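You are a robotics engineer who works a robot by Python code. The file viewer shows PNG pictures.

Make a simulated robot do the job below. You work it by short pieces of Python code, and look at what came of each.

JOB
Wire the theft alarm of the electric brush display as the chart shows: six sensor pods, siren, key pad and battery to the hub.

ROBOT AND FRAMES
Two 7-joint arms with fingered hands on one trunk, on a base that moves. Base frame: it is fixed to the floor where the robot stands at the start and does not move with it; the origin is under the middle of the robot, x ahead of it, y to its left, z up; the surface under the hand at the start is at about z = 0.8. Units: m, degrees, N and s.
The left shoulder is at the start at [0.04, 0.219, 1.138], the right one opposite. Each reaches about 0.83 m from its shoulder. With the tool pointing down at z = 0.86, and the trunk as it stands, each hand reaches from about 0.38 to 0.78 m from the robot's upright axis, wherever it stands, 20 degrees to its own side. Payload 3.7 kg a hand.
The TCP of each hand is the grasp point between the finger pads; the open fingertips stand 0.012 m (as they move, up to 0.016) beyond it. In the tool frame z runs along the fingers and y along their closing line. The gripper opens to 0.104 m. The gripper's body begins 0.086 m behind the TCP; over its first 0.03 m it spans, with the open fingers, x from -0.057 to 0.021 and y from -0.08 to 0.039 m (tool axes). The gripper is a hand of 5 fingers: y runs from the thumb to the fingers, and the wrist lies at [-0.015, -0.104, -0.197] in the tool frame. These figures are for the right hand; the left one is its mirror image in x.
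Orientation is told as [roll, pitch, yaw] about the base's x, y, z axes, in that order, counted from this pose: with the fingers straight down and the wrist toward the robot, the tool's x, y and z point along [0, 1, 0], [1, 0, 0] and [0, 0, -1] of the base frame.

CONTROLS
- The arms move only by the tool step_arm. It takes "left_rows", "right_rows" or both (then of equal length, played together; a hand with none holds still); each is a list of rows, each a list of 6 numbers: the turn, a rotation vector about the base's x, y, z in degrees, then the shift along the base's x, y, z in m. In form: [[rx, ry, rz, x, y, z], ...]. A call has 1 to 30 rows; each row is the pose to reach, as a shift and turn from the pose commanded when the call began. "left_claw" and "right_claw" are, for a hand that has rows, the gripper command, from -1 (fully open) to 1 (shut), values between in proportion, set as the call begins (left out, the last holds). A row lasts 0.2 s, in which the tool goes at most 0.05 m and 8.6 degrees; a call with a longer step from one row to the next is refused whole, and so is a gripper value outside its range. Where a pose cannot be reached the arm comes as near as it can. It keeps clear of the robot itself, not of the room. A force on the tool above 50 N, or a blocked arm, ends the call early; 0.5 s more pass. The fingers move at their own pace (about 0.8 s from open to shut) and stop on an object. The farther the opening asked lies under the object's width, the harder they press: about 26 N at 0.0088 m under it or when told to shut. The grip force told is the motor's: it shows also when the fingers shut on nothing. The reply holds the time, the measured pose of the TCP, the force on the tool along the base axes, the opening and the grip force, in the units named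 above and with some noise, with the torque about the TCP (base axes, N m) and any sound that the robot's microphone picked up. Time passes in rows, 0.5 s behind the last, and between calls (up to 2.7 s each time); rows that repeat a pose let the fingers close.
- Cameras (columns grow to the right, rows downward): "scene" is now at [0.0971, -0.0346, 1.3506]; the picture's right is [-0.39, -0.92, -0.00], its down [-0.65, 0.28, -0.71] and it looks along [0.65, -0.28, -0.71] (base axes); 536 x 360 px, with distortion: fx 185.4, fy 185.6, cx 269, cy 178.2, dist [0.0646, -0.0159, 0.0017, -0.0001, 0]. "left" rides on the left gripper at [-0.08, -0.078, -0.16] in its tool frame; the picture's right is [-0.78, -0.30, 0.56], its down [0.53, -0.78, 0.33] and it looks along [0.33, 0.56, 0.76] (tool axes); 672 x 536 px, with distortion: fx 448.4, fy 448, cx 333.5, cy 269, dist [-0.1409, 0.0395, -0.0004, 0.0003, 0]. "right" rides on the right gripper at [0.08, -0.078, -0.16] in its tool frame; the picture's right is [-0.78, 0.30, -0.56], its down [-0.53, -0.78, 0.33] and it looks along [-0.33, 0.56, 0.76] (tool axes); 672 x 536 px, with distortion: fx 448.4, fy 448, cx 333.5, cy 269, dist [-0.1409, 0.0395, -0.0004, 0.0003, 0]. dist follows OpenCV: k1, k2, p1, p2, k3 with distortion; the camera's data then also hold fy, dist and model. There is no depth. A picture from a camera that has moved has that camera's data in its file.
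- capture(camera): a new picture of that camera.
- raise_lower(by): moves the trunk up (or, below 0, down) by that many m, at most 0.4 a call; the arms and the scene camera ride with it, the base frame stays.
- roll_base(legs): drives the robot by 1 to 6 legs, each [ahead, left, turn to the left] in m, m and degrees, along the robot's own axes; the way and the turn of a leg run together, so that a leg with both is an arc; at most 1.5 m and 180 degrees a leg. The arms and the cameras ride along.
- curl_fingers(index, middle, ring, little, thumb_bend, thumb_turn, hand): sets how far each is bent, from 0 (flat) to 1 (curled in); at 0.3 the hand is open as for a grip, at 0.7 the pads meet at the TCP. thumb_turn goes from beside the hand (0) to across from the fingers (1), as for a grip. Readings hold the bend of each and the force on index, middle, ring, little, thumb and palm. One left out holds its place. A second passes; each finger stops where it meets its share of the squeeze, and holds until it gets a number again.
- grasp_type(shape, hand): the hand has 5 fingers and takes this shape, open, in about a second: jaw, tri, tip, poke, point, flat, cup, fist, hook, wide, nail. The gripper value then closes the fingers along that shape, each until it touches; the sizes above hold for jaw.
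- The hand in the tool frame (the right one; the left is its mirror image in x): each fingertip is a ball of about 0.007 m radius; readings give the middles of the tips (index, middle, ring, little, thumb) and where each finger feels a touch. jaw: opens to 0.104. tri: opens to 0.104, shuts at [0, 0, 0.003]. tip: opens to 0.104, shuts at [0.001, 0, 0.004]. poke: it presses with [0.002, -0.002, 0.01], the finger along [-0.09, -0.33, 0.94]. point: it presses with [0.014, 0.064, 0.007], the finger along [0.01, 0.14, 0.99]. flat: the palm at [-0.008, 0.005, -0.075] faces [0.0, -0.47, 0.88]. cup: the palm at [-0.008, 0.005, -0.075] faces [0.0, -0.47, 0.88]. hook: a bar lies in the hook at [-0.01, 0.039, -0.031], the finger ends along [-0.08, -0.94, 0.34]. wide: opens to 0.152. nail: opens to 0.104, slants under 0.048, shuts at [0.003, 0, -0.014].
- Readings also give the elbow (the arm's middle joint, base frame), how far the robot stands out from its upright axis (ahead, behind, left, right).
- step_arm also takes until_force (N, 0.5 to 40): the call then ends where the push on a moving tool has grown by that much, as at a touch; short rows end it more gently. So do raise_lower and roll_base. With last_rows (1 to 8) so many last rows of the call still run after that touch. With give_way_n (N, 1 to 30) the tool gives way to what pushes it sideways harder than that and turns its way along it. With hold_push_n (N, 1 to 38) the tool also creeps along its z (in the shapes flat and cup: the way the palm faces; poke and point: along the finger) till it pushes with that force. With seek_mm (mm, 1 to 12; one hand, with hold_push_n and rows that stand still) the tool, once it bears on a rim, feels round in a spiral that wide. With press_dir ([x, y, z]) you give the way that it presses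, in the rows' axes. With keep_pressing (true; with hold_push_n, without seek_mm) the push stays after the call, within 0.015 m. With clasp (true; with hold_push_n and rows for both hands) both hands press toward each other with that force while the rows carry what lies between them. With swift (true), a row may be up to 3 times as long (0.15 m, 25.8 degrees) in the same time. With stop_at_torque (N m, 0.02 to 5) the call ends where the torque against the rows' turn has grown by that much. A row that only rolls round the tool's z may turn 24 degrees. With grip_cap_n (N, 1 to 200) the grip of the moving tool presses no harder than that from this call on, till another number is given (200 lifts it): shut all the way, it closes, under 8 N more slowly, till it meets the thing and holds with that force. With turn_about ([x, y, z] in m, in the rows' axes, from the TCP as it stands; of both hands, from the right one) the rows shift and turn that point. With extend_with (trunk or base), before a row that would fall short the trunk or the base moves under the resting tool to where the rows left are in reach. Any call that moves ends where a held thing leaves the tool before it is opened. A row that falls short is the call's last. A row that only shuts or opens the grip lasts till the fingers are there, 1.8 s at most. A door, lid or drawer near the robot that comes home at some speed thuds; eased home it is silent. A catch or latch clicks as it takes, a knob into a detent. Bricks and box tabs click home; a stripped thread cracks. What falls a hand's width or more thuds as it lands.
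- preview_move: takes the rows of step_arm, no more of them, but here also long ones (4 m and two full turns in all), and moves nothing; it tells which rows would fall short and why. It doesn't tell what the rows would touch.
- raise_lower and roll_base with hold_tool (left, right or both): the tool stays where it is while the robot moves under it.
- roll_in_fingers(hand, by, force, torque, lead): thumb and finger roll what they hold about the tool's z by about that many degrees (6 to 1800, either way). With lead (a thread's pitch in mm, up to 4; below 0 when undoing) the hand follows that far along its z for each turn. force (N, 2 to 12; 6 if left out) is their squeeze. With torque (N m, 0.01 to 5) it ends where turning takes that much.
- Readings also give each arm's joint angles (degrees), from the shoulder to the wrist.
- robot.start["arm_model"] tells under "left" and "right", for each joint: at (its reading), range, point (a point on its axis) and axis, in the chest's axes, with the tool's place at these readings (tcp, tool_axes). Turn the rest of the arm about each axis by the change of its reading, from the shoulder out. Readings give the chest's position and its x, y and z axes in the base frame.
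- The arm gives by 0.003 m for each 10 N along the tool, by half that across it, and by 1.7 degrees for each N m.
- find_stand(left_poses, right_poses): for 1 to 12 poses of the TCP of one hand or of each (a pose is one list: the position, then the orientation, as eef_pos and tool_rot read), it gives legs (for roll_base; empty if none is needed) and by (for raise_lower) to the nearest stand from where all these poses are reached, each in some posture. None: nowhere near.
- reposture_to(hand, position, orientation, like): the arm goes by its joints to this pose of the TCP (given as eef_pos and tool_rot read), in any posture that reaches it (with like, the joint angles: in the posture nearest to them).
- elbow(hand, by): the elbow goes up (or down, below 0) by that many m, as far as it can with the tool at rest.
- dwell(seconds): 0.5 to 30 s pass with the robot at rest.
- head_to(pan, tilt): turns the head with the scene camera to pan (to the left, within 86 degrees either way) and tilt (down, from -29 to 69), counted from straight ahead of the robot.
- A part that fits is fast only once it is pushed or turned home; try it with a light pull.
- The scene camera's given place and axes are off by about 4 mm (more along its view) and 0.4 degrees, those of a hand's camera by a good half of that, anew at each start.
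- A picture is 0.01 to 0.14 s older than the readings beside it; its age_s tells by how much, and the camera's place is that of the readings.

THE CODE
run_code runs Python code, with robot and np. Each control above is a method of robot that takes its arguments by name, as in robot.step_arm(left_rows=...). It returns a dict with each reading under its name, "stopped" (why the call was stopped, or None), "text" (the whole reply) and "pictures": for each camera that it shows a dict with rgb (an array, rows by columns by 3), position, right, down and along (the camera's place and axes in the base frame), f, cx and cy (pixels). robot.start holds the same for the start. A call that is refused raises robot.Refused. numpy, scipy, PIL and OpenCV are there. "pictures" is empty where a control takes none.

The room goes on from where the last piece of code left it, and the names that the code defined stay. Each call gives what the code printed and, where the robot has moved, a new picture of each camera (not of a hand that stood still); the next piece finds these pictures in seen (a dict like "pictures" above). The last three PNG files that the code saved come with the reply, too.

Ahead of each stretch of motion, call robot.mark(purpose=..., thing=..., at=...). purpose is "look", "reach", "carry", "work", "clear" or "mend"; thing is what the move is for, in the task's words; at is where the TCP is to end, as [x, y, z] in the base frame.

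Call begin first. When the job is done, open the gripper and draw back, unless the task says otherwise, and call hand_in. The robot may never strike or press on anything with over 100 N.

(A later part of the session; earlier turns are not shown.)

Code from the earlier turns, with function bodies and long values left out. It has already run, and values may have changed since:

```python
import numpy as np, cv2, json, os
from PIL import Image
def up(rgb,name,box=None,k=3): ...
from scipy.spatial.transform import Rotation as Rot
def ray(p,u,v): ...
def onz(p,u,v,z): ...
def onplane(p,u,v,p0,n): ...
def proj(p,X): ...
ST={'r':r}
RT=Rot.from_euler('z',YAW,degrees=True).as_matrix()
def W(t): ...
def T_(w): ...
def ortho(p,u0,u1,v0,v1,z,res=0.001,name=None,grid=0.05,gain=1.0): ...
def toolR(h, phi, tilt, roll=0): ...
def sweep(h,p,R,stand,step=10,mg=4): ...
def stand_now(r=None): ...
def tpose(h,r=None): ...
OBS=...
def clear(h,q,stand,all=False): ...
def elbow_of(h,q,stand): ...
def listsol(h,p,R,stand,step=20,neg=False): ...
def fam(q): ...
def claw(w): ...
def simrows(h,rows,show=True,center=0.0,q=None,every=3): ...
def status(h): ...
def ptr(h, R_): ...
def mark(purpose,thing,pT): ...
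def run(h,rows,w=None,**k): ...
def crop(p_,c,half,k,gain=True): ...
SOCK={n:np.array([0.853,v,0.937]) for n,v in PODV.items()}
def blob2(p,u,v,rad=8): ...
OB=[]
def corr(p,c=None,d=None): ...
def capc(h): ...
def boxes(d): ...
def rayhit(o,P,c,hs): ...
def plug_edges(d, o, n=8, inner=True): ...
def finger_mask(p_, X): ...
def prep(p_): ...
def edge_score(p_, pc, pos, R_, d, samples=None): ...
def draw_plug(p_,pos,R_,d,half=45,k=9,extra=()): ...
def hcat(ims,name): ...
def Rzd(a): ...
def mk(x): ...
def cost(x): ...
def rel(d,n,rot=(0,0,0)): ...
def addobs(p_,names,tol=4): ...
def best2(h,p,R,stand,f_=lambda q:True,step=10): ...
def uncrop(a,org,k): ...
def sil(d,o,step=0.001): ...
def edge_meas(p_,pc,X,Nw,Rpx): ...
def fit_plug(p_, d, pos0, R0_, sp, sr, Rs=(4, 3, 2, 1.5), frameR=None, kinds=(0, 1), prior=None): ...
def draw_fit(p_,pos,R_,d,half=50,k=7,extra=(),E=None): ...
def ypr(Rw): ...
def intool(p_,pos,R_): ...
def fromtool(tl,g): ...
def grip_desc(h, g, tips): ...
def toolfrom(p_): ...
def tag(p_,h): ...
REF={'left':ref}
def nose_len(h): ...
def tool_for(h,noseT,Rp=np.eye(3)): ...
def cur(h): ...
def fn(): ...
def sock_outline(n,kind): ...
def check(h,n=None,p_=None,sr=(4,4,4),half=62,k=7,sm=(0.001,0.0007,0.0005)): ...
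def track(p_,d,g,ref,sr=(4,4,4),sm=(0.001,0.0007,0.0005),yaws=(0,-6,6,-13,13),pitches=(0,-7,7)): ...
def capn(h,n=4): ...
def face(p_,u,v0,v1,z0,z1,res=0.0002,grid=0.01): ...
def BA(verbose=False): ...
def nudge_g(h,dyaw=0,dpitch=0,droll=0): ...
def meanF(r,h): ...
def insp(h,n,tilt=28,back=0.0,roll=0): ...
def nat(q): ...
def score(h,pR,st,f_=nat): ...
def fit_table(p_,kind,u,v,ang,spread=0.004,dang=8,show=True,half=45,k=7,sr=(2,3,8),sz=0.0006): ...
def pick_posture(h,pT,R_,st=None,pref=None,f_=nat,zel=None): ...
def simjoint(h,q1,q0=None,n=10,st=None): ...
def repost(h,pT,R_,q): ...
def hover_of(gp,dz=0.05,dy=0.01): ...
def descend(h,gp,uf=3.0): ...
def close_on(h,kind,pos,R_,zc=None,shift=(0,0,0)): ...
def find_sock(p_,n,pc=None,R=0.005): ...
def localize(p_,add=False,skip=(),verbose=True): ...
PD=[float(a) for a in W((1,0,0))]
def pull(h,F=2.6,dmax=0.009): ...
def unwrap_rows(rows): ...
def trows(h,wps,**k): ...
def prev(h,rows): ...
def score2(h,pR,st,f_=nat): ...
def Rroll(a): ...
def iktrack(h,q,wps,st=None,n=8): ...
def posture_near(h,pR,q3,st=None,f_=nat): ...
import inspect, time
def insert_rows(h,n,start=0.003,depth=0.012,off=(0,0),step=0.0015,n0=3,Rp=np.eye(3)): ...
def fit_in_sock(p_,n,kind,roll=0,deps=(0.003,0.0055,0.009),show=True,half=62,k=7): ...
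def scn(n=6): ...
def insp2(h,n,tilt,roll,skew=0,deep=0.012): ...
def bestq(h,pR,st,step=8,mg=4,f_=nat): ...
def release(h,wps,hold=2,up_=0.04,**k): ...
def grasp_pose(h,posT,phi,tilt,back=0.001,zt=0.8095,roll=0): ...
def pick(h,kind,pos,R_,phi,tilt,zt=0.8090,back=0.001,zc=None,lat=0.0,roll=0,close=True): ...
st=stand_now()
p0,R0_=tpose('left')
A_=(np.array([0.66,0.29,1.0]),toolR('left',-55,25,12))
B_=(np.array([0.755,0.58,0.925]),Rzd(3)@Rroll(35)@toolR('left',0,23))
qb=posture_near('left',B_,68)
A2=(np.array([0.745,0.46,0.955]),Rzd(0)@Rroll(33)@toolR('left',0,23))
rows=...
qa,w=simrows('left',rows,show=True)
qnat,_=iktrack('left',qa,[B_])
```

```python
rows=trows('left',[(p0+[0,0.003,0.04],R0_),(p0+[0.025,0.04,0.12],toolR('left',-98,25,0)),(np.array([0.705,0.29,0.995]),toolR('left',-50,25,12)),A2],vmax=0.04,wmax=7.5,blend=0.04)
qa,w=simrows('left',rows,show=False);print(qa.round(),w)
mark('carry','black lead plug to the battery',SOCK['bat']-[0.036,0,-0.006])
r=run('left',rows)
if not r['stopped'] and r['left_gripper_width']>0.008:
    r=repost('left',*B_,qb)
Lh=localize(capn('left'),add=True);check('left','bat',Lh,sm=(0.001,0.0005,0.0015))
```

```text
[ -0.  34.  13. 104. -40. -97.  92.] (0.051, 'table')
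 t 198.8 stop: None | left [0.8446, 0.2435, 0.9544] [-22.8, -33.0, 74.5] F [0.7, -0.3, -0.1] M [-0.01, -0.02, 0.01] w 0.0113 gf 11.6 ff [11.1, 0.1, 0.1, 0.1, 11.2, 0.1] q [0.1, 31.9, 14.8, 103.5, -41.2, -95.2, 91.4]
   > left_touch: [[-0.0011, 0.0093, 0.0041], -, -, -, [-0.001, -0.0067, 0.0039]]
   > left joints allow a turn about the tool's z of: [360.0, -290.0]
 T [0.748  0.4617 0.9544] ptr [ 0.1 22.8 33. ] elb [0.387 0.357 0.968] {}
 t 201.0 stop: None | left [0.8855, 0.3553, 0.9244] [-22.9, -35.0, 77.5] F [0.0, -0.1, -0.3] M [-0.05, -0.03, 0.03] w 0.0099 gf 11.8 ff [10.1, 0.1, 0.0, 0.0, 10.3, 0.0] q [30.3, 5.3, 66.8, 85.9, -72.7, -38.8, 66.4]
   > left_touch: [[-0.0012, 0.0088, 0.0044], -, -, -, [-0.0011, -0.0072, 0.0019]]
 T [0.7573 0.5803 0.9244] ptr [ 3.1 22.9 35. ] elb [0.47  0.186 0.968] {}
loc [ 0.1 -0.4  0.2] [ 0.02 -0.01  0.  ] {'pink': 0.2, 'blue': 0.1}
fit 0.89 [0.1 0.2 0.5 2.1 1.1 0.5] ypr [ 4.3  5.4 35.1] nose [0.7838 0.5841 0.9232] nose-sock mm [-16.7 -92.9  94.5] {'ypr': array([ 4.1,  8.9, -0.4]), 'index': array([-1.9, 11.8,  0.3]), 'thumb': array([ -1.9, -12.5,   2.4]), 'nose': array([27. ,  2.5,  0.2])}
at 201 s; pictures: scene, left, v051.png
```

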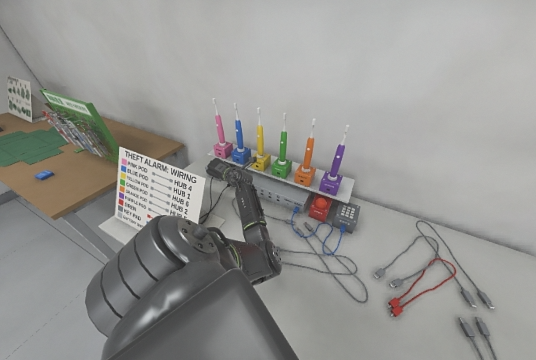

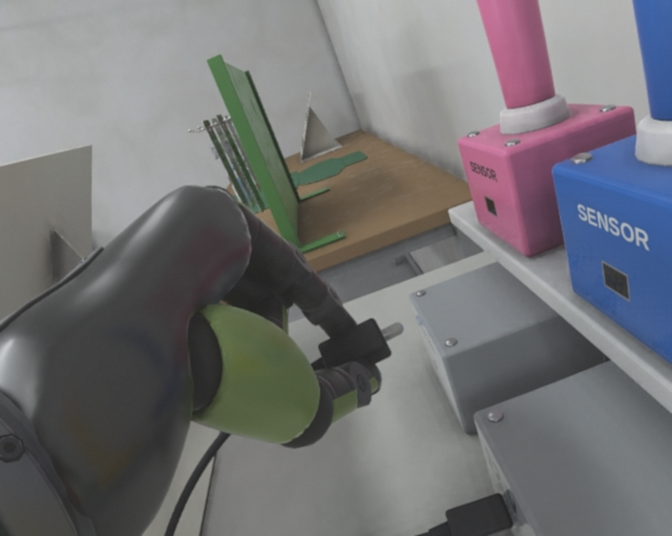

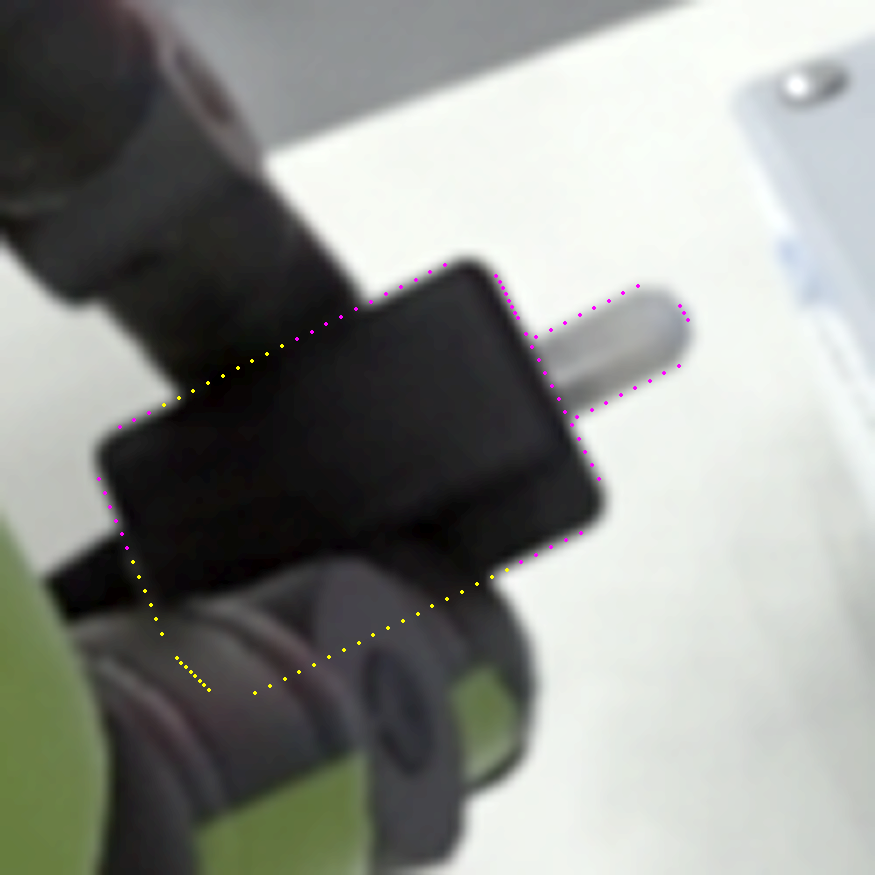

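```python
q0=np.array(ST['r']['left_joint angles'],float);st=stand_now()
for roll in (24,28,32,36):
  for sk,pt in ((0,0),(2,0),(0,3)):
    Rp=Rzd(sk)@Rroll(roll)@Rot.from_euler('y',-pt,degrees=True).as_matrix()
    pr_=tool_for('left',SOCK['bat']-[0.010,0,0],Rp);en=tool_for('left',SOCK['bat']+[0.012,0,0],Rp)
    q1,w1=iktrack('left',q0,[pr_]);q,w=iktrack('left',q1,[en])
    print(roll,sk,pt,ptr('left',pr_[1]).round(),q.round(),w1,clear('left',q,st,True),elbow_of('left',q,st).round(2))
```

```text
24 0 0 [-4. 17. 24.] [ 31.  28.  72.  49. -63. -31.  66.] (0.009, 'chart') {'chart': 0.012, 'table': 0.044, 'shelf': 0.045, 'row': 0.015, 'pod_blue': 0.025, 'br_blue': 0.043} [0.5 0.3 1. ]
24 2 0 [-2. 17. 24.] [ 32.  28.  72.  48. -67. -33.  71.] (0.013, 'chart') {'chart': 0.016, 'table': 0.044, 'shelf': 0.042, 'row': 0.014, 'pod_blue': 0.02, 'br_blue': 0.037, 'pod_yellow': 0.048} [0.5  0.3  1.01]
24 0 3 [-4. 20. 24.] [ 29.  27.  73.  51. -60. -28.  65.] (0.004, 'chart') {'chart': 0.008, 'table': 0.042, 'row': 0.017, 'pod_blue': 0.035} [0.49 0.3  1.  ]
28 0 0 [-5. 17. 28.] [ 29.  27.  70.  48. -72. -30.  75.] (0.014, 'chart') {'chart': 0.016, 'table': 0.041, 'shelf': 0.036, 'row': 0.015, 'pod_blue': 0.025, 'br_blue': 0.046, 'pod_yellow': 0.044} [0.49 0.3  1.  ]
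28 2 0 [-3. 17. 28.] [ 30.  27.  70.  47. -75. -32.  79.] (0.018, 'chart') {'chart': 0.02, 'table': 0.041, 'shelf': 0.033, 'row': 0.014, 'pod_blue': 0.019, 'br_blue': 0.04, 'pod_yellow': 0.04} [0.5 0.3 1. ]
28 0 3 [-5. 20. 28.] [ 28.  27.  72.  50. -69. -26.  75.] (0.01, 'chart') {'chart': 0.013, 'table': 0.039, 'shelf': 0.043, 'row': 0.017, 'pod_blue': 0.035} [0.49 0.3  0.99]
32 0 0 [-5. 17. 32.] [ 28.  27.  68.  47. -80. -30.  85.] (0.018, 'chart') {'chart': 0.019, 'table': 0.038, 'shelf': 0.028, 'row': 0.015, 'pod_blue': 0.025, 'pod_yellow': 0.039} [0.49 0.3  0.99]
32 2 0 [-3. 17. 32.] [ 28.  27.  67.  46. -83. -32.  89.] (0.022, 'chart') {'chart': 0.023, 'table': 0.038, 'shelf': 0.024, 'row': 0.014, 'pod_blue': 0.019, 'br_blue': 0.046, 'pod_yellow': 0.034} [0.49 0.3  1.  ]
32 0 3 [-5. 20. 32.] [ 26.  26.  69.  48. -79. -26.  86.] (0.014, 'chart') {'chart': 0.016, 'table': 0.036, 'shelf': 0.036, 'row': 0.017, 'pod_blue': 0.035, 'pod_yellow': 0.047} [0.48 0.3  0.99]
36 0 0 [-5. 16. 36.] [ 26.  27.  64.  45. -88. -31.  96.] (0.019, 'chart') {'chart': 0.021, 'table': 0.035, 'shelf': 0.022, 'row': 0.015, 'pod_blue': 0.027, 'pod_yellow': 0.034} [0.48 0.31 0.99]
36 2 0 [-3. 16. 36.] [ 27.  28.  63.  44. -90. -34.  98.] (0.023, 'chart') {'chart': 0.024, 'table': 0.035, 'shelf': 0.016, 'row': 0.014, 'pod_blue': 0.02, 'pod_yellow': 0.029} [0.48 0.31 0.99]
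36 0 3 [-5. 19. 36.] [ 24.  27.  65.  46. -88. -28.  98.] (0.015, 'chart') {'chart': 0.016, 'table': 0.033, 'shelf': 0.031, 'row': 0.017, 'pod_blue': 0.037, 'pod_yellow': 0.043} [0.47 0.31 0.99]
at 201 s; pictures: none, as the robot has not moved
```

```python
RP=Rzd(2)@Rroll(32)
pre=tool_for('left',SOCK['bat']-[0.011,0,0],RP)
rows=trows('left',[(pre[0]+[-0.002,-0.02,0.03],pre[1]),pre],vmax=0.025,blend=0.02)
q,w=simrows('left',rows,every=2);print(w,prev('left',rows))
if w[0]>0.015:
    run('left',rows)
    Lh=localize(capn('left'),add=True);check('left','bat',Lh,sm=(0.001,0.0005,0.0015))
```

```text
0 [0.758 0.585 0.921] [ 30.   6.  67.  85. -73. -38.  67.] 0.0 elb [0.47 0.19 0.97] {}
2 [0.759 0.614 0.896] [ 29.  11.  69.  78. -70. -36.  66.] 0.0 elb [0.47 0.22 0.97] {'row': 0.049}
4 [0.761 0.647 0.868] [ 28.  17.  71.  68. -69. -33.  68.] 0.0 elb [0.48 0.25 0.97] {'chart': 0.037, 'row': 0.039, 'pod_yellow': 0.046}
6 [0.763 0.671 0.837] [ 26.  23.  71.  56. -76. -30.  78.] 0.0 elb [0.48 0.28 0.98] {'chart': 0.024, 'table': 0.043, 'shelf': 0.045, 'row': 0.037, 'pod_blue': 0.043}
7 [0.763 0.674 0.833] [ 26.  23.  70.  54. -77. -30.  81.] 0.0 elb [0.48 0.29 0.98] {'chart': 0.021, 'table': 0.039, 'shelf': 0.043, 'row': 0.036, 'pod_blue': 0.042}
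(0.021, 'chart') every row is in reach
 t 203.1 stop: None | left [0.9147, 0.4449, 0.8326] [-16.7, -31.6, 71.8] F [-0.2, -0.1, -1.0] M [-0.02, -0.01, -0.03] w 0.0108 gf 11.3 ff [10.7, 0.0, 0.0, 0.0, 11.1, 0.1] q [25.9, 23.6, 70.5, 54.1, -76.1, -30.2, 80.2]
   > left_touch: [[0.0002, 0.0088, 0.0041], -, -, -, [-0.0001, -0.0076, 0.0034]]
   > left joints allow a turn about the tool's z of: [140.0, -50.0]
 T [0.7614 0.6745 0.8326] ptr [-2.6 16.7 31.6] elb [0.475 0.288 0.981] {'chart': 0.019, 'table': 0.038, 'shelf': 0.044, 'row': 0.038, 'pod_blue': 0.044}
no sockets seen
fit 0.85 [0.1 0.2 0.5 1.9 1.  0.5] ypr [-0.9 -4.8 32.4] nose [0.7865 0.6755 0.8262] nose-sock mm [-13.9  -1.6  -2.4] {'ypr': array([-1.1,  6.3,  1. ]), 'index': array([-0.7, 12.2,  1. ]), 'thumb': array([ -2.1, -12.2,   0.9]), 'nose': array([26.2,  0.2, -1.4])}
at 204 s; pictures: scene, left, v052.png
```

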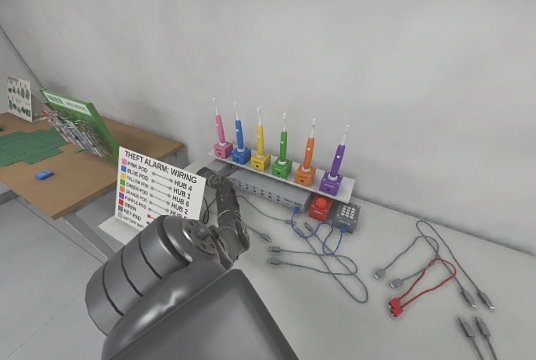

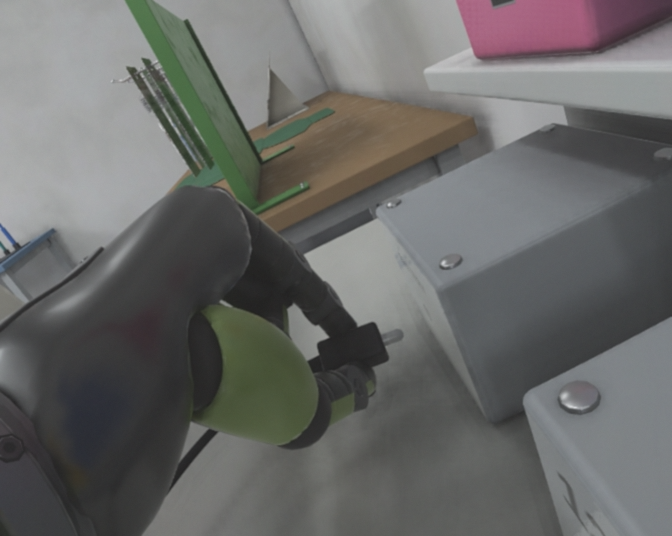

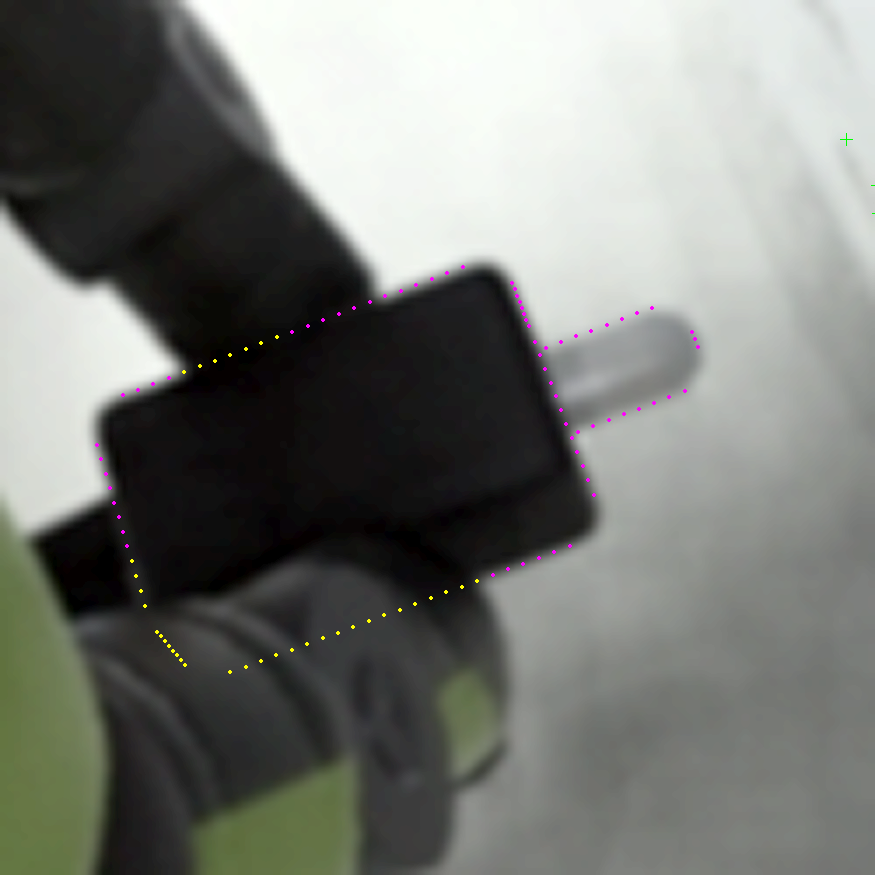

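```python
print([ (n,T_(q['position']).round(2)) for q,n,a in OB if n=='bat'],SOCK['bat'],SOCK['h12'])
Pp=OB[-1][0];Pp=localize(dict(Pp))
def tri2(obs):
    A=np.zeros((3,3));b=np.zeros(3)
    for p_,uv in obs:
        d=ray(p_,*uv);d=d/np.linalg.norm(d);M_=np.eye(3)-np.outer(d,d);A+=M_;b+=M_@np.array(p_['position'])
    X=np.linalg.solve(A,b);return T_(X),[ (proj(p_,X)[0]-uv).round(1) for p_,uv in obs]
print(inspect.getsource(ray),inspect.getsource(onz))
mosaic_=hcat([Image.fromarray(Pp['rgb']).crop((400,275,480,360)).resize((640,680),Image.LANCZOS),Image.fromarray(Lh['rgb']).crop((370,190,470,330)).resize((600,840),Image.LANCZOS)],fn())
a=ortho(corr(Lh),0.79,0.87,0.56,0.73,0.87,0.0002,None,grid=0.01);b=ortho(corr(Pp),0.79,0.87,0.56,0.73,0.87,0.0002,None,grid=0.01)
I=Image.new('RGB',(a.width,a.height*2));I.paste(a,(0,0));I.paste(b,(0,a.height));I.save(fn())
```

```text
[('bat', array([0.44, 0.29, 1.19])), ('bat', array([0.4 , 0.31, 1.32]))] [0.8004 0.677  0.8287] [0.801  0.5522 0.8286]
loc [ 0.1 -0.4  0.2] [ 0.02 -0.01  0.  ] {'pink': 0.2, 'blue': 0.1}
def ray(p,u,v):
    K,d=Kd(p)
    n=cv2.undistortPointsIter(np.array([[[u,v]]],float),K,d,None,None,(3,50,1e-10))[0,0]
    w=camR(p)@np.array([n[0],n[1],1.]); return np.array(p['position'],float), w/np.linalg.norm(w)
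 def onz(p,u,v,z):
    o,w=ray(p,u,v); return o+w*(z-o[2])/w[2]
at 204 s; pictures: v053.png, v054.png
```

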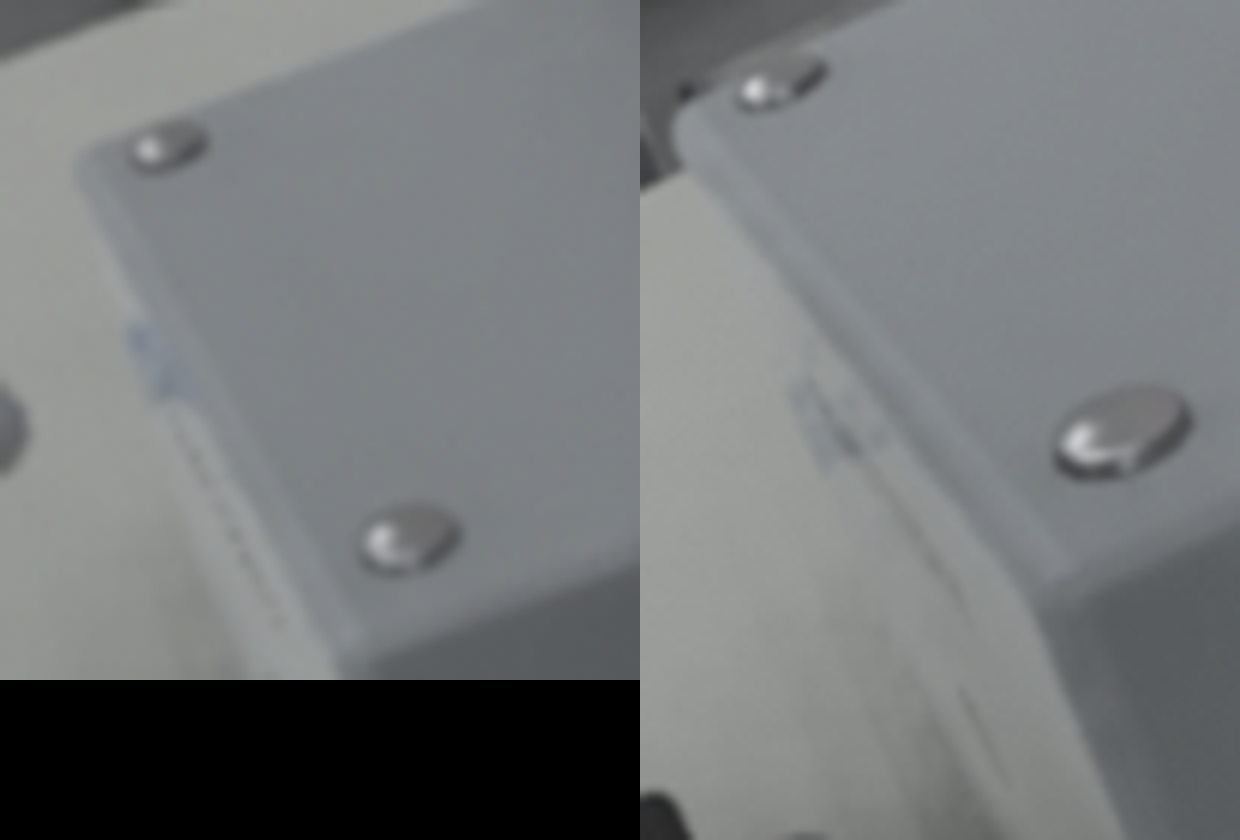

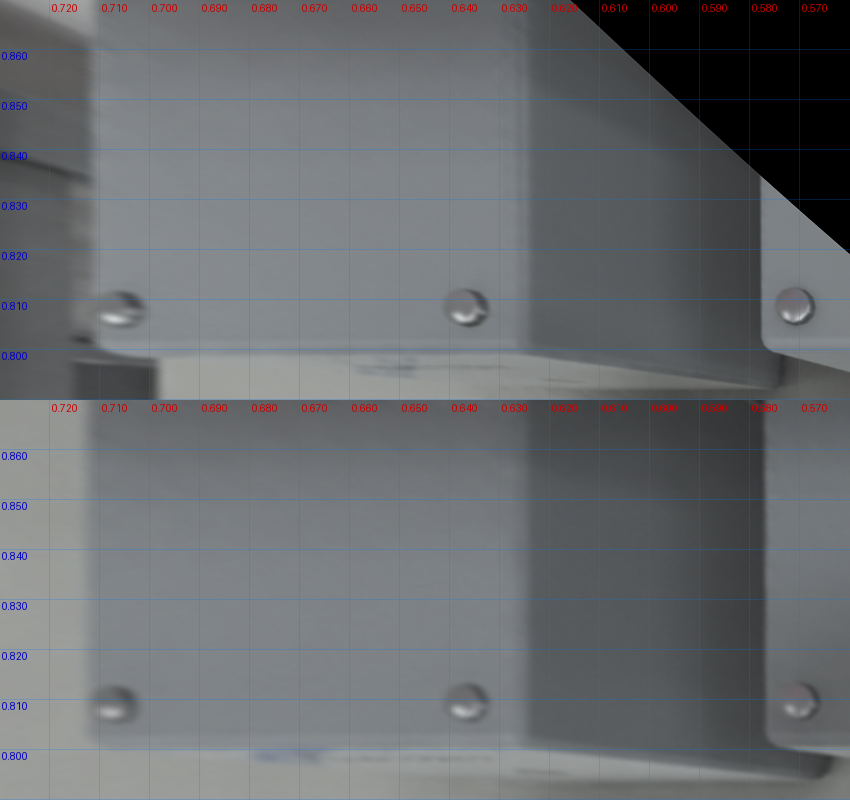

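```python
pc=corr(Lh);print('cam',T_(pc['position']),T_(corr(Pp)['position']))
for c in [(958,687),(1010,783),(984,735)]:
    uv=(370+(c[0]-640)/6-0.5,190+c[1]/6-0.5);print(uv,T_(onz(pc,*uv,0.8287)))
print(proj(pc,W(SOCK['bat'])))
def tri2(obs):
    A=np.zeros((3,3));b=np.zeros(3)
    for p_,uv in obs:
        o,d=ray(p_,*uv);M_=np.eye(3)-np.outer(d,d);A+=M_;b+=M_@o
    X=np.linalg.solve(A,b);return T_(X),[(proj(p_,X)[0]-uv).round(1) for p_,uv in obs]
print(tri2([(pc,(370+(1122-640)/6-.5,190+432/6-.5)),(corr(Pp),(400+410/8-.5,275+540/8-.5))]))
print(tri2([(pc,(370+(781-640)/6-.5,190+83/6-.5)),(corr(Pp),(400+168/8-.5,275+147/8-.5))]))
ims=[]
for q,n,a in OB:
    if n=='bat':ims.append(face(q,0.8004,0.62,0.73,0.80,0.88,res=0.0002));print(T_(onplane(corr(q),*a,W(SOCK['bat']),W((1,0,0)))))
hcat(ims,fn())
```

```text
cam [0.7838 0.5154 0.9398] [0.7772 0.4163 1.024 ]
(422.5, 304.0) [0.8003 0.685  0.8287]
(431.1666666666667, 320.0) [0.7996 0.6712 0.8287]
(426.8333333333333, 312.0) [0.8    0.6779 0.8287]
[[428.4089 312.5185]]
(array([0.8098, 0.6405, 0.8676]), [array([1.5, 0.1]), array([-0.8, -0.2])])
(array([0.8092, 0.7104, 0.8683]), [array([ 0.8, -0.3]), array([-0.5,  0.1])])
[0.8004 0.6766 0.8285]
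[0.8004 0.6799 0.829 ]
at 204 s; pictures: v055.png
```

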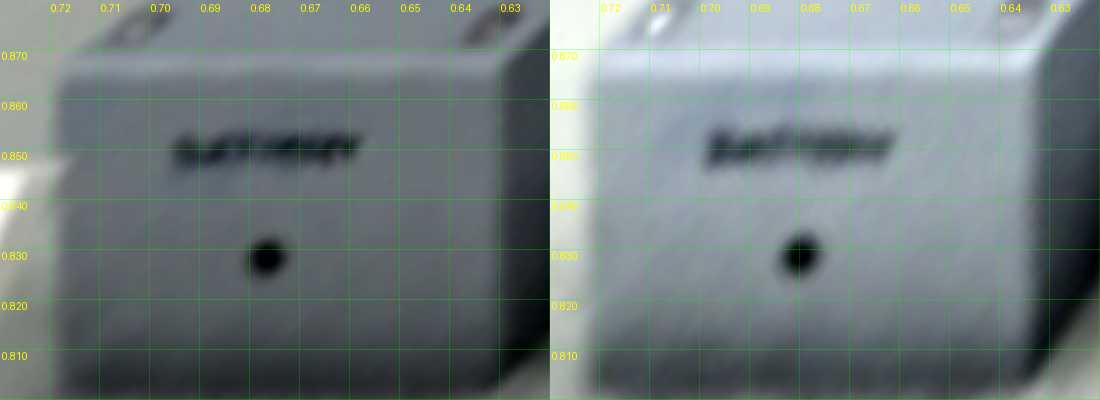

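```python
SOCK['bat']=np.array([0.8004,0.6775,0.8287])
rows=insert_rows('left','bat',Rp=Rzd(2)@Rroll(32),depth=0.013)
q,w=simrows('left',rows,every=7);print(w)
if w[0]>0.011:
    mark('work','push black plug into the battery',tool_for('left',SOCK['bat']+[0.009,0,0],Rroll(32))[0])
    r=run('left',rows,until_force=7)
    Lh=capn('left');check('left','bat',Lh,sm=(0.0015,0.0005,0.0015))
```

```text
0 [0.765 0.675 0.833] [ 26.  24.  70.  53. -79. -31.  85.] 0.0 elb [0.48 0.29 0.98] {'chart': 0.021, 'table': 0.038, 'shelf': 0.042, 'row': 0.034, 'pod_blue': 0.04}
7 [0.779 0.675 0.833] [ 27.  26.  67.  47. -84. -33.  96.] 0.0 elb [0.49 0.3  0.99] {'chart': 0.023, 'table': 0.038, 'shelf': 0.032, 'row': 0.019, 'pod_blue': 0.027, 'pod_yellow': 0.042}
13 [0.788 0.675 0.833] [ 29.  28.  65.  44. -86. -34.  99.] 0.0 elb [0.49 0.31 1.  ] {'chart': 0.024, 'table': 0.038, 'shelf': 0.026, 'row': 0.011, 'pod_blue': 0.018, 'br_blue': 0.042, 'pod_yellow': 0.036}
(0.011, 'row')
at 204 s; pictures: none, as the robot has not moved
```

```python
OBS['row']=(np.array([0.846,0.345,0.835]),np.array([0.046,0.377,0.035]))+tuple(OBS['row'][2:])
mark('work','push black plug into the battery',tool_for('left',SOCK['bat']+[0.009,0,0],Rroll(32))[0])
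r=run('left',rows,until_force=7)
print(T_(r['left_force']))
Lh=capn('left');check('left','bat',Lh,sm=(0.0015,0.0005,0.0015))
```

```text
t 207.0 stop: stopped in row 14 (left hand): the force on the tool changed by as much as was asked; the commanded pose now lies on the row's line, as far along as the tool got | left [0.9348, 0.4408, 0.8335] [-22.5, -31.2, 77.7] F [-3.5, 2.2, 0.3] M [0.0, -0.01, 0.01] w 0.0097 gf 25.8 ff [24.8, 0.1, 0.0, 0.0, 23.7, 0.1] q [27.6, 27.2, 66.3, 46.0, -84.3, -33.0, 96.8]
   > left_touch: [[-0.0001, 0.0074, 0.0026], -, -, -, [0.0018, -0.0081, 0.0027]]
   > left joints allow a turn about the tool's z of: [130.0, -40.0]
   > stopped in row 14 (left hand): the force on the tool changed by as much as was asked; the commanded pose now lies on the row's line, as far along as the tool got
 T [0.7818 0.6759 0.8335] ptr [ 3.3 22.5 31.2] elb [0.488 0.3   0.994] {'chart': 0.022, 'table': 0.038, 'shelf': 0.03, 'row': 0.018, 'pod_blue': 0.024, 'br_blue': 0.047, 'pod_yellow': 0.041}
[-3.9627  1.1777  0.3   ]
fit 0.77 [0.1 0.3 0.6 1.9 1.2 0.6] ypr [-0.9 -3.6 32.7] nose [0.8042 0.6809 0.8302] nose-sock mm [3.8 3.4 1.5] {'ypr': array([-5.5,  4.5,  2. ]), 'index': array([ 0.6, 11. ,  2.4]), 'thumb': array([-1.7, -9.6,  3.3]), 'nose': array([23.7, -2. , -2.8])}
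at 207 s; pictures: scene, left, v056.png
```

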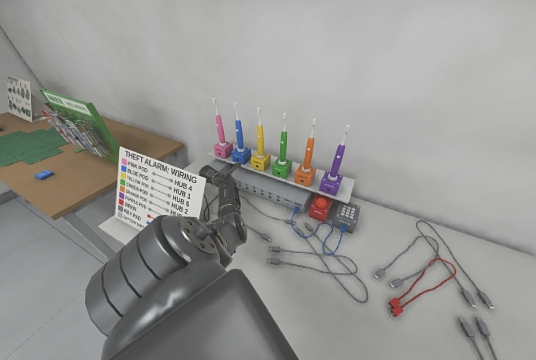

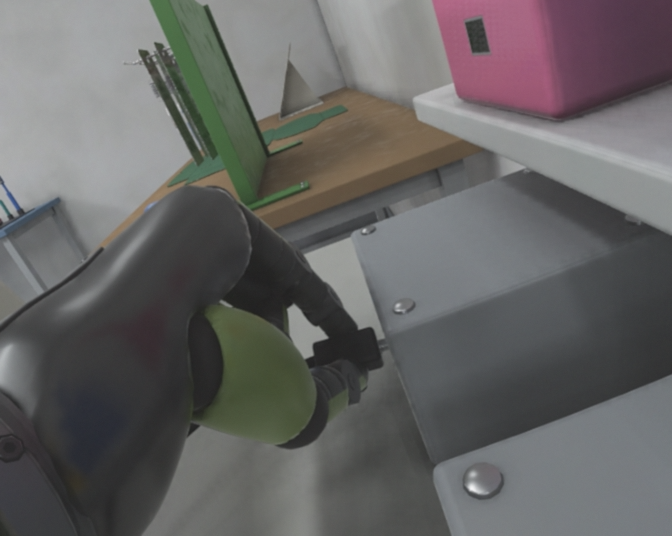

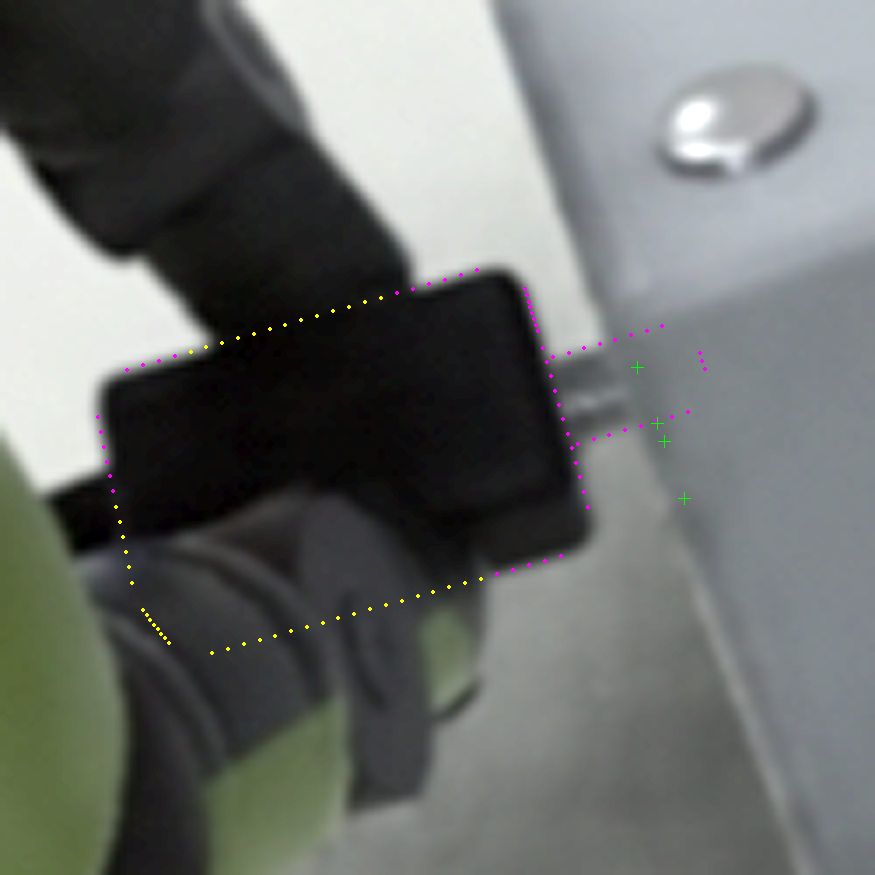

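```python
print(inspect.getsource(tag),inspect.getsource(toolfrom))
for i in range(3):
    p_=capc('left');print(T_(p_['tool'][0]),ptr('left',RT.T@p_['tool'][1]).round(1),T_(p_['position']))
Lh=localize(capn('left'));check('left','bat',Lh,sm=(0.0015,0.0005,0.0015))
pos,R_=fit_in_sock(Lh,'bat','black',32,deps=(0.002,0.004,0.006))
```

```text
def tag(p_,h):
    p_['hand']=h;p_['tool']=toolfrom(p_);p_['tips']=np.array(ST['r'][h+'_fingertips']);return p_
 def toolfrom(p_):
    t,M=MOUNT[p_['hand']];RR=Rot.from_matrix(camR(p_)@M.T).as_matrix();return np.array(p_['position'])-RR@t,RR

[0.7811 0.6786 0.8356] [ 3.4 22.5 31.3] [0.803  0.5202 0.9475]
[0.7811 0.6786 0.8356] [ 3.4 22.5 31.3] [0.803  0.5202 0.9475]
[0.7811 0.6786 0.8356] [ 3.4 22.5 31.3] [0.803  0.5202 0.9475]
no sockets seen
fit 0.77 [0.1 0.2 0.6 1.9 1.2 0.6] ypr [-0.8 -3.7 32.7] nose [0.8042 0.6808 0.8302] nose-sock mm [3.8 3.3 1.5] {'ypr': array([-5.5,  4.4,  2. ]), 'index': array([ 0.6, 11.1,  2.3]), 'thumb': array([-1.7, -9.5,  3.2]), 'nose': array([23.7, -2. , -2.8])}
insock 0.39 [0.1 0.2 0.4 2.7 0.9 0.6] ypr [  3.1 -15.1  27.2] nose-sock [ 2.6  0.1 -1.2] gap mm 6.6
at 207 s; pictures: v057.png, v058.png
```

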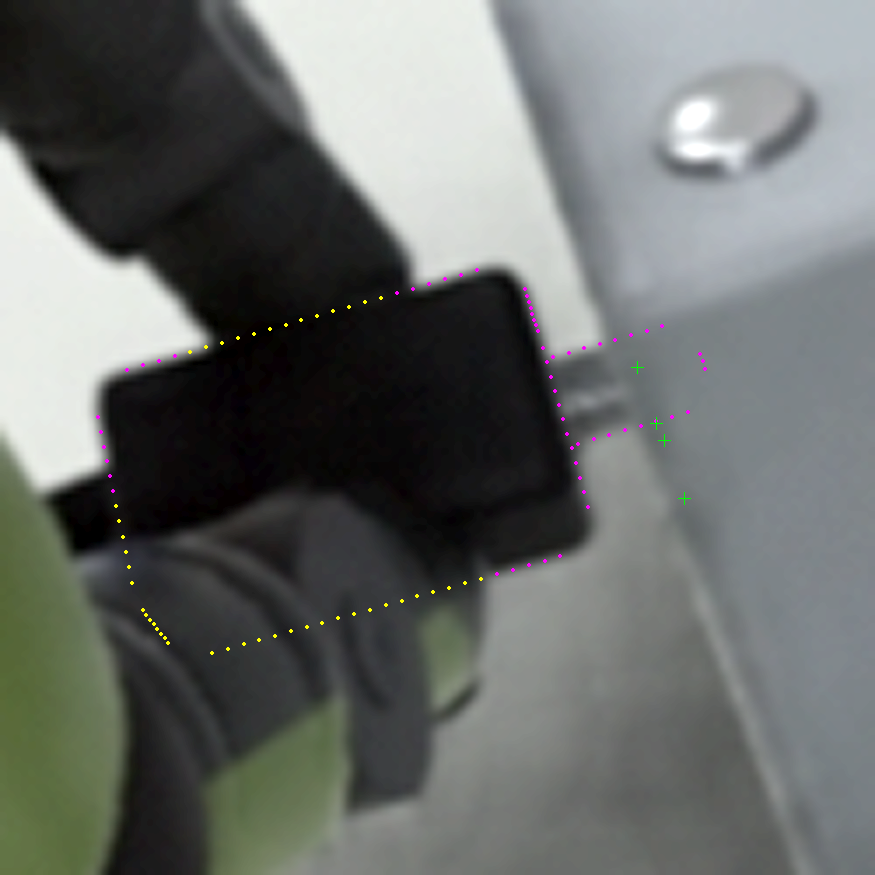

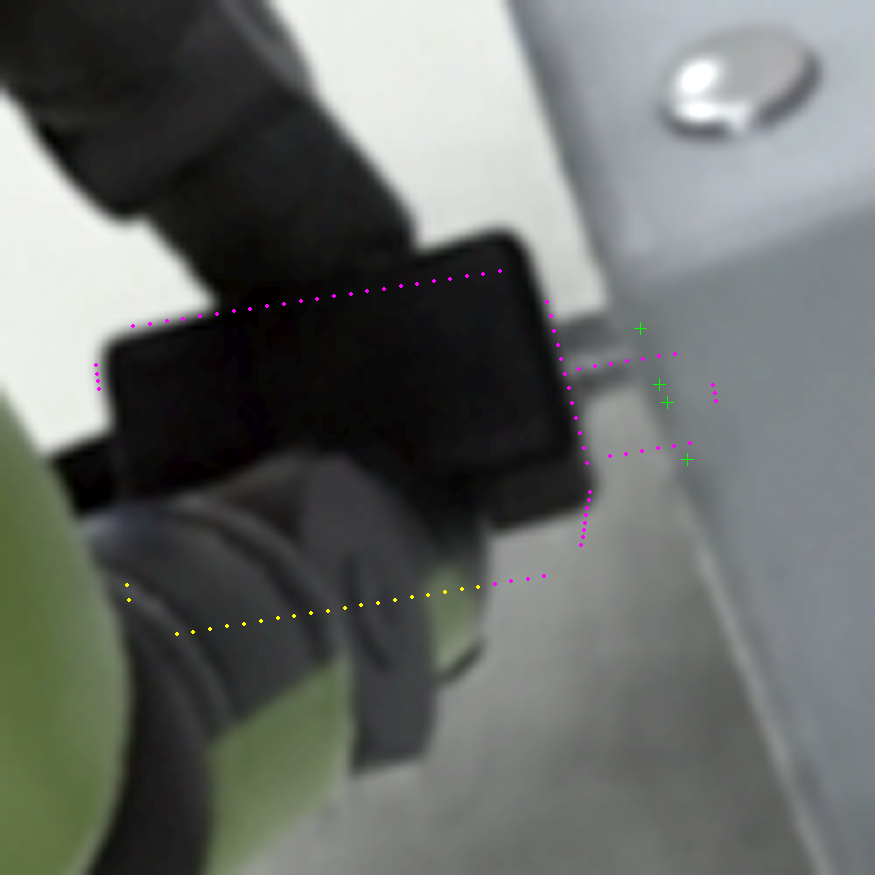

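```python
def seat(h,n,bias=(0,-0.0015,-0.002),F=13,rows_=7):
    d=W(bias);rows=[[0,0,0,*map(float,d*min(1,i/4))] for i in range(1,rows_+1)]
    r=run(h,rows,hold_push_n=F,press_dir=PD);print('meanF',meanF(r,h),'M',T_(r[h+'_moment']));return r
r=seat('left','bat')
Lh=localize(capn('left'));check('left','bat',Lh,sm=(0.002,0.0005,0.0015))
```

```text
t 208.6 stop: None | left [0.9396, 0.4377, 0.8327] [-22.5, -31.4, 77.9] F [-7.1, 4.3, 2.8] M [0.0, -0.03, 0.08] w 0.0096 gf 25.7 ff [25.5, 0.0, 0.1, 0.1, 22.6, 0.0] q [28.1, 28.2, 64.9, 43.4, -85.8, -33.9, 99.7]
   > left_mean force: [-8.41, 4.46, 2.06]
   > left_touch: [[-0.0001, 0.0076, 0.0023], -, -, -, [0.0013, -0.0078, 0.0018]]
   > right_mean force: [0.39, 0.17, 0.17]
   > left joints allow a turn about the tool's z of: [130.0, -30.0]
   > heard: snap
 T [0.7873 0.6743 0.8327] ptr [ 3.5 22.5 31.4] elb [0.491 0.303 0.994] {'chart': 0.022, 'table': 0.036, 'shelf': 0.026, 'row': 0.015, 'pod_blue': 0.02, 'br_blue': 0.045, 'pod_yellow': 0.037}
meanF [-9.2996  2.0341  2.06  ] M [ 0.0081 -0.0289  0.08  ]
loc [-0.4  0.1 -0.3] [-0.01  0.01  0.01] {'pink': 0.0}
fit 0.46 [0.2 0.2 0.8 2.5 1.5 1.2] ypr [-6.2 -7.  32.4] nose [0.809  0.6749 0.8276] nose-sock mm [ 8.6 -2.6 -1.1] {'ypr': array([-12. ,   4.4,   2.7]), 'index': array([-0.3,  9.6,  1.1]), 'thumb': array([ 0.6, -9.8,  1.1]), 'nose': array([23.1, -3.1, -1.6])}
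at 209 s; pictures: scene, left, v059.png
```

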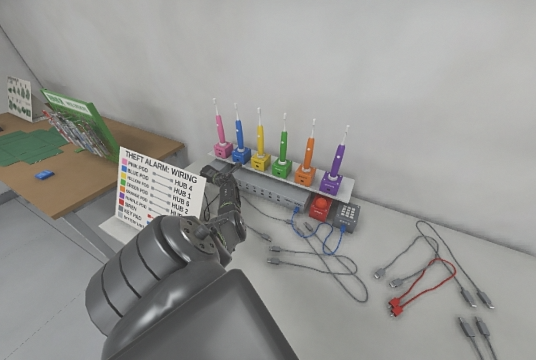

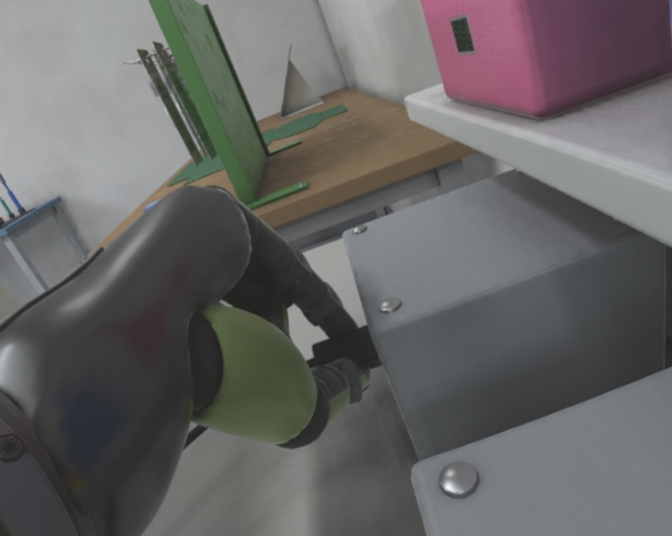

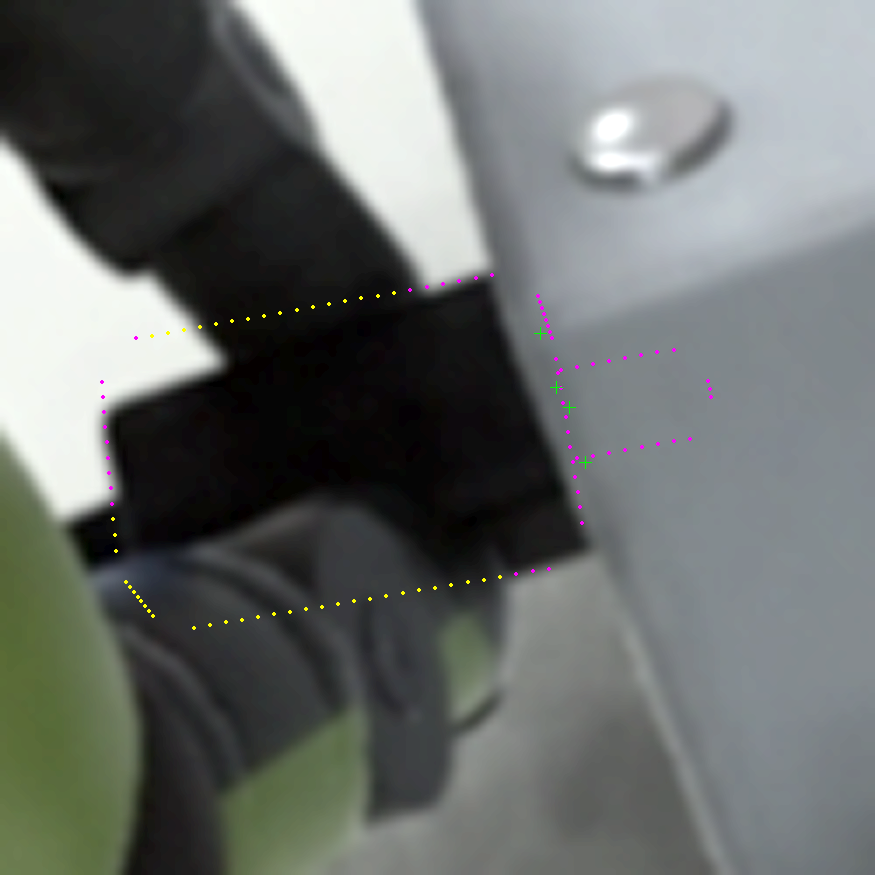

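```python
def tug(h,target=3.5,back=(0,0.001,0.0012),k=1550.):
    f0=T_(ST['r'][h+'_force'])[0];f1=meanF(ST['r'],h)[0];f=(f0+f1)/2
    dist=float(np.clip((target-f)/k,0.002,0.012));rows=rel((-dist,back[1],back[2]),4);rows+=[rows[-1]]*2
    u0=tpose(h)[0][0];r=run(h,rows);print('tug',round(dist,4),'F',meanF(r,h),T_(r[h+'_force']),'du',round(tpose(h)[0][0]-u0,4));return r
r=tug('left')
Lh=localize(capn('left'));up(Lh['rgb'],fn(),box=(280,280,440,420),k=5)
S=scn();ortho(corr(S),0.42,0.92,-0.25,0.72,0.805,0.0008,fn())
```

```text
t 209.9 stop: None | left [0.9358, 0.4383, 0.8315] [-22.5, -31.2, 77.4] F [1.6, 1.0, -0.3] M [0.02, -0.01, -0.02] w 0.0096 gf 26.4 ff [23.5, 0.0, 0.0, 0.1, 22.1, 0.0] q [27.5, 27.1, 66.0, 46.0, -84.1, -32.9, 97.0]
   > left_mean force: [1.49, 1.98, -0.52]
   > left_touch: [[-0.0013, 0.0084, 0.0034], -, -, -, [-0.0009, -0.0081, 0.0022]]
   > right_mean force: [0.22, -0.01, 0.01]
   > left joints allow a turn about the tool's z of: [130.0, -40.0]
 T [0.7835 0.6738 0.8315] ptr [ 3.  22.5 31.2] elb [0.487 0.303 0.99 ] {'chart': 0.022, 'table': 0.038, 'shelf': 0.029, 'row': 0.016, 'pod_blue': 0.022, 'br_blue': 0.046, 'pod_yellow': 0.039}
tug 0.0078 F [ 0.9027  2.3078 -0.52  ] [ 1.2721  1.3934 -0.3   ] du -0.0038
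loc [ 0.5 -0.2  0.4] [ 0.01 -0.01 -0.01] {'pink': 0.0}
at 210 s; pictures: scene, v060.png, v061.png
```

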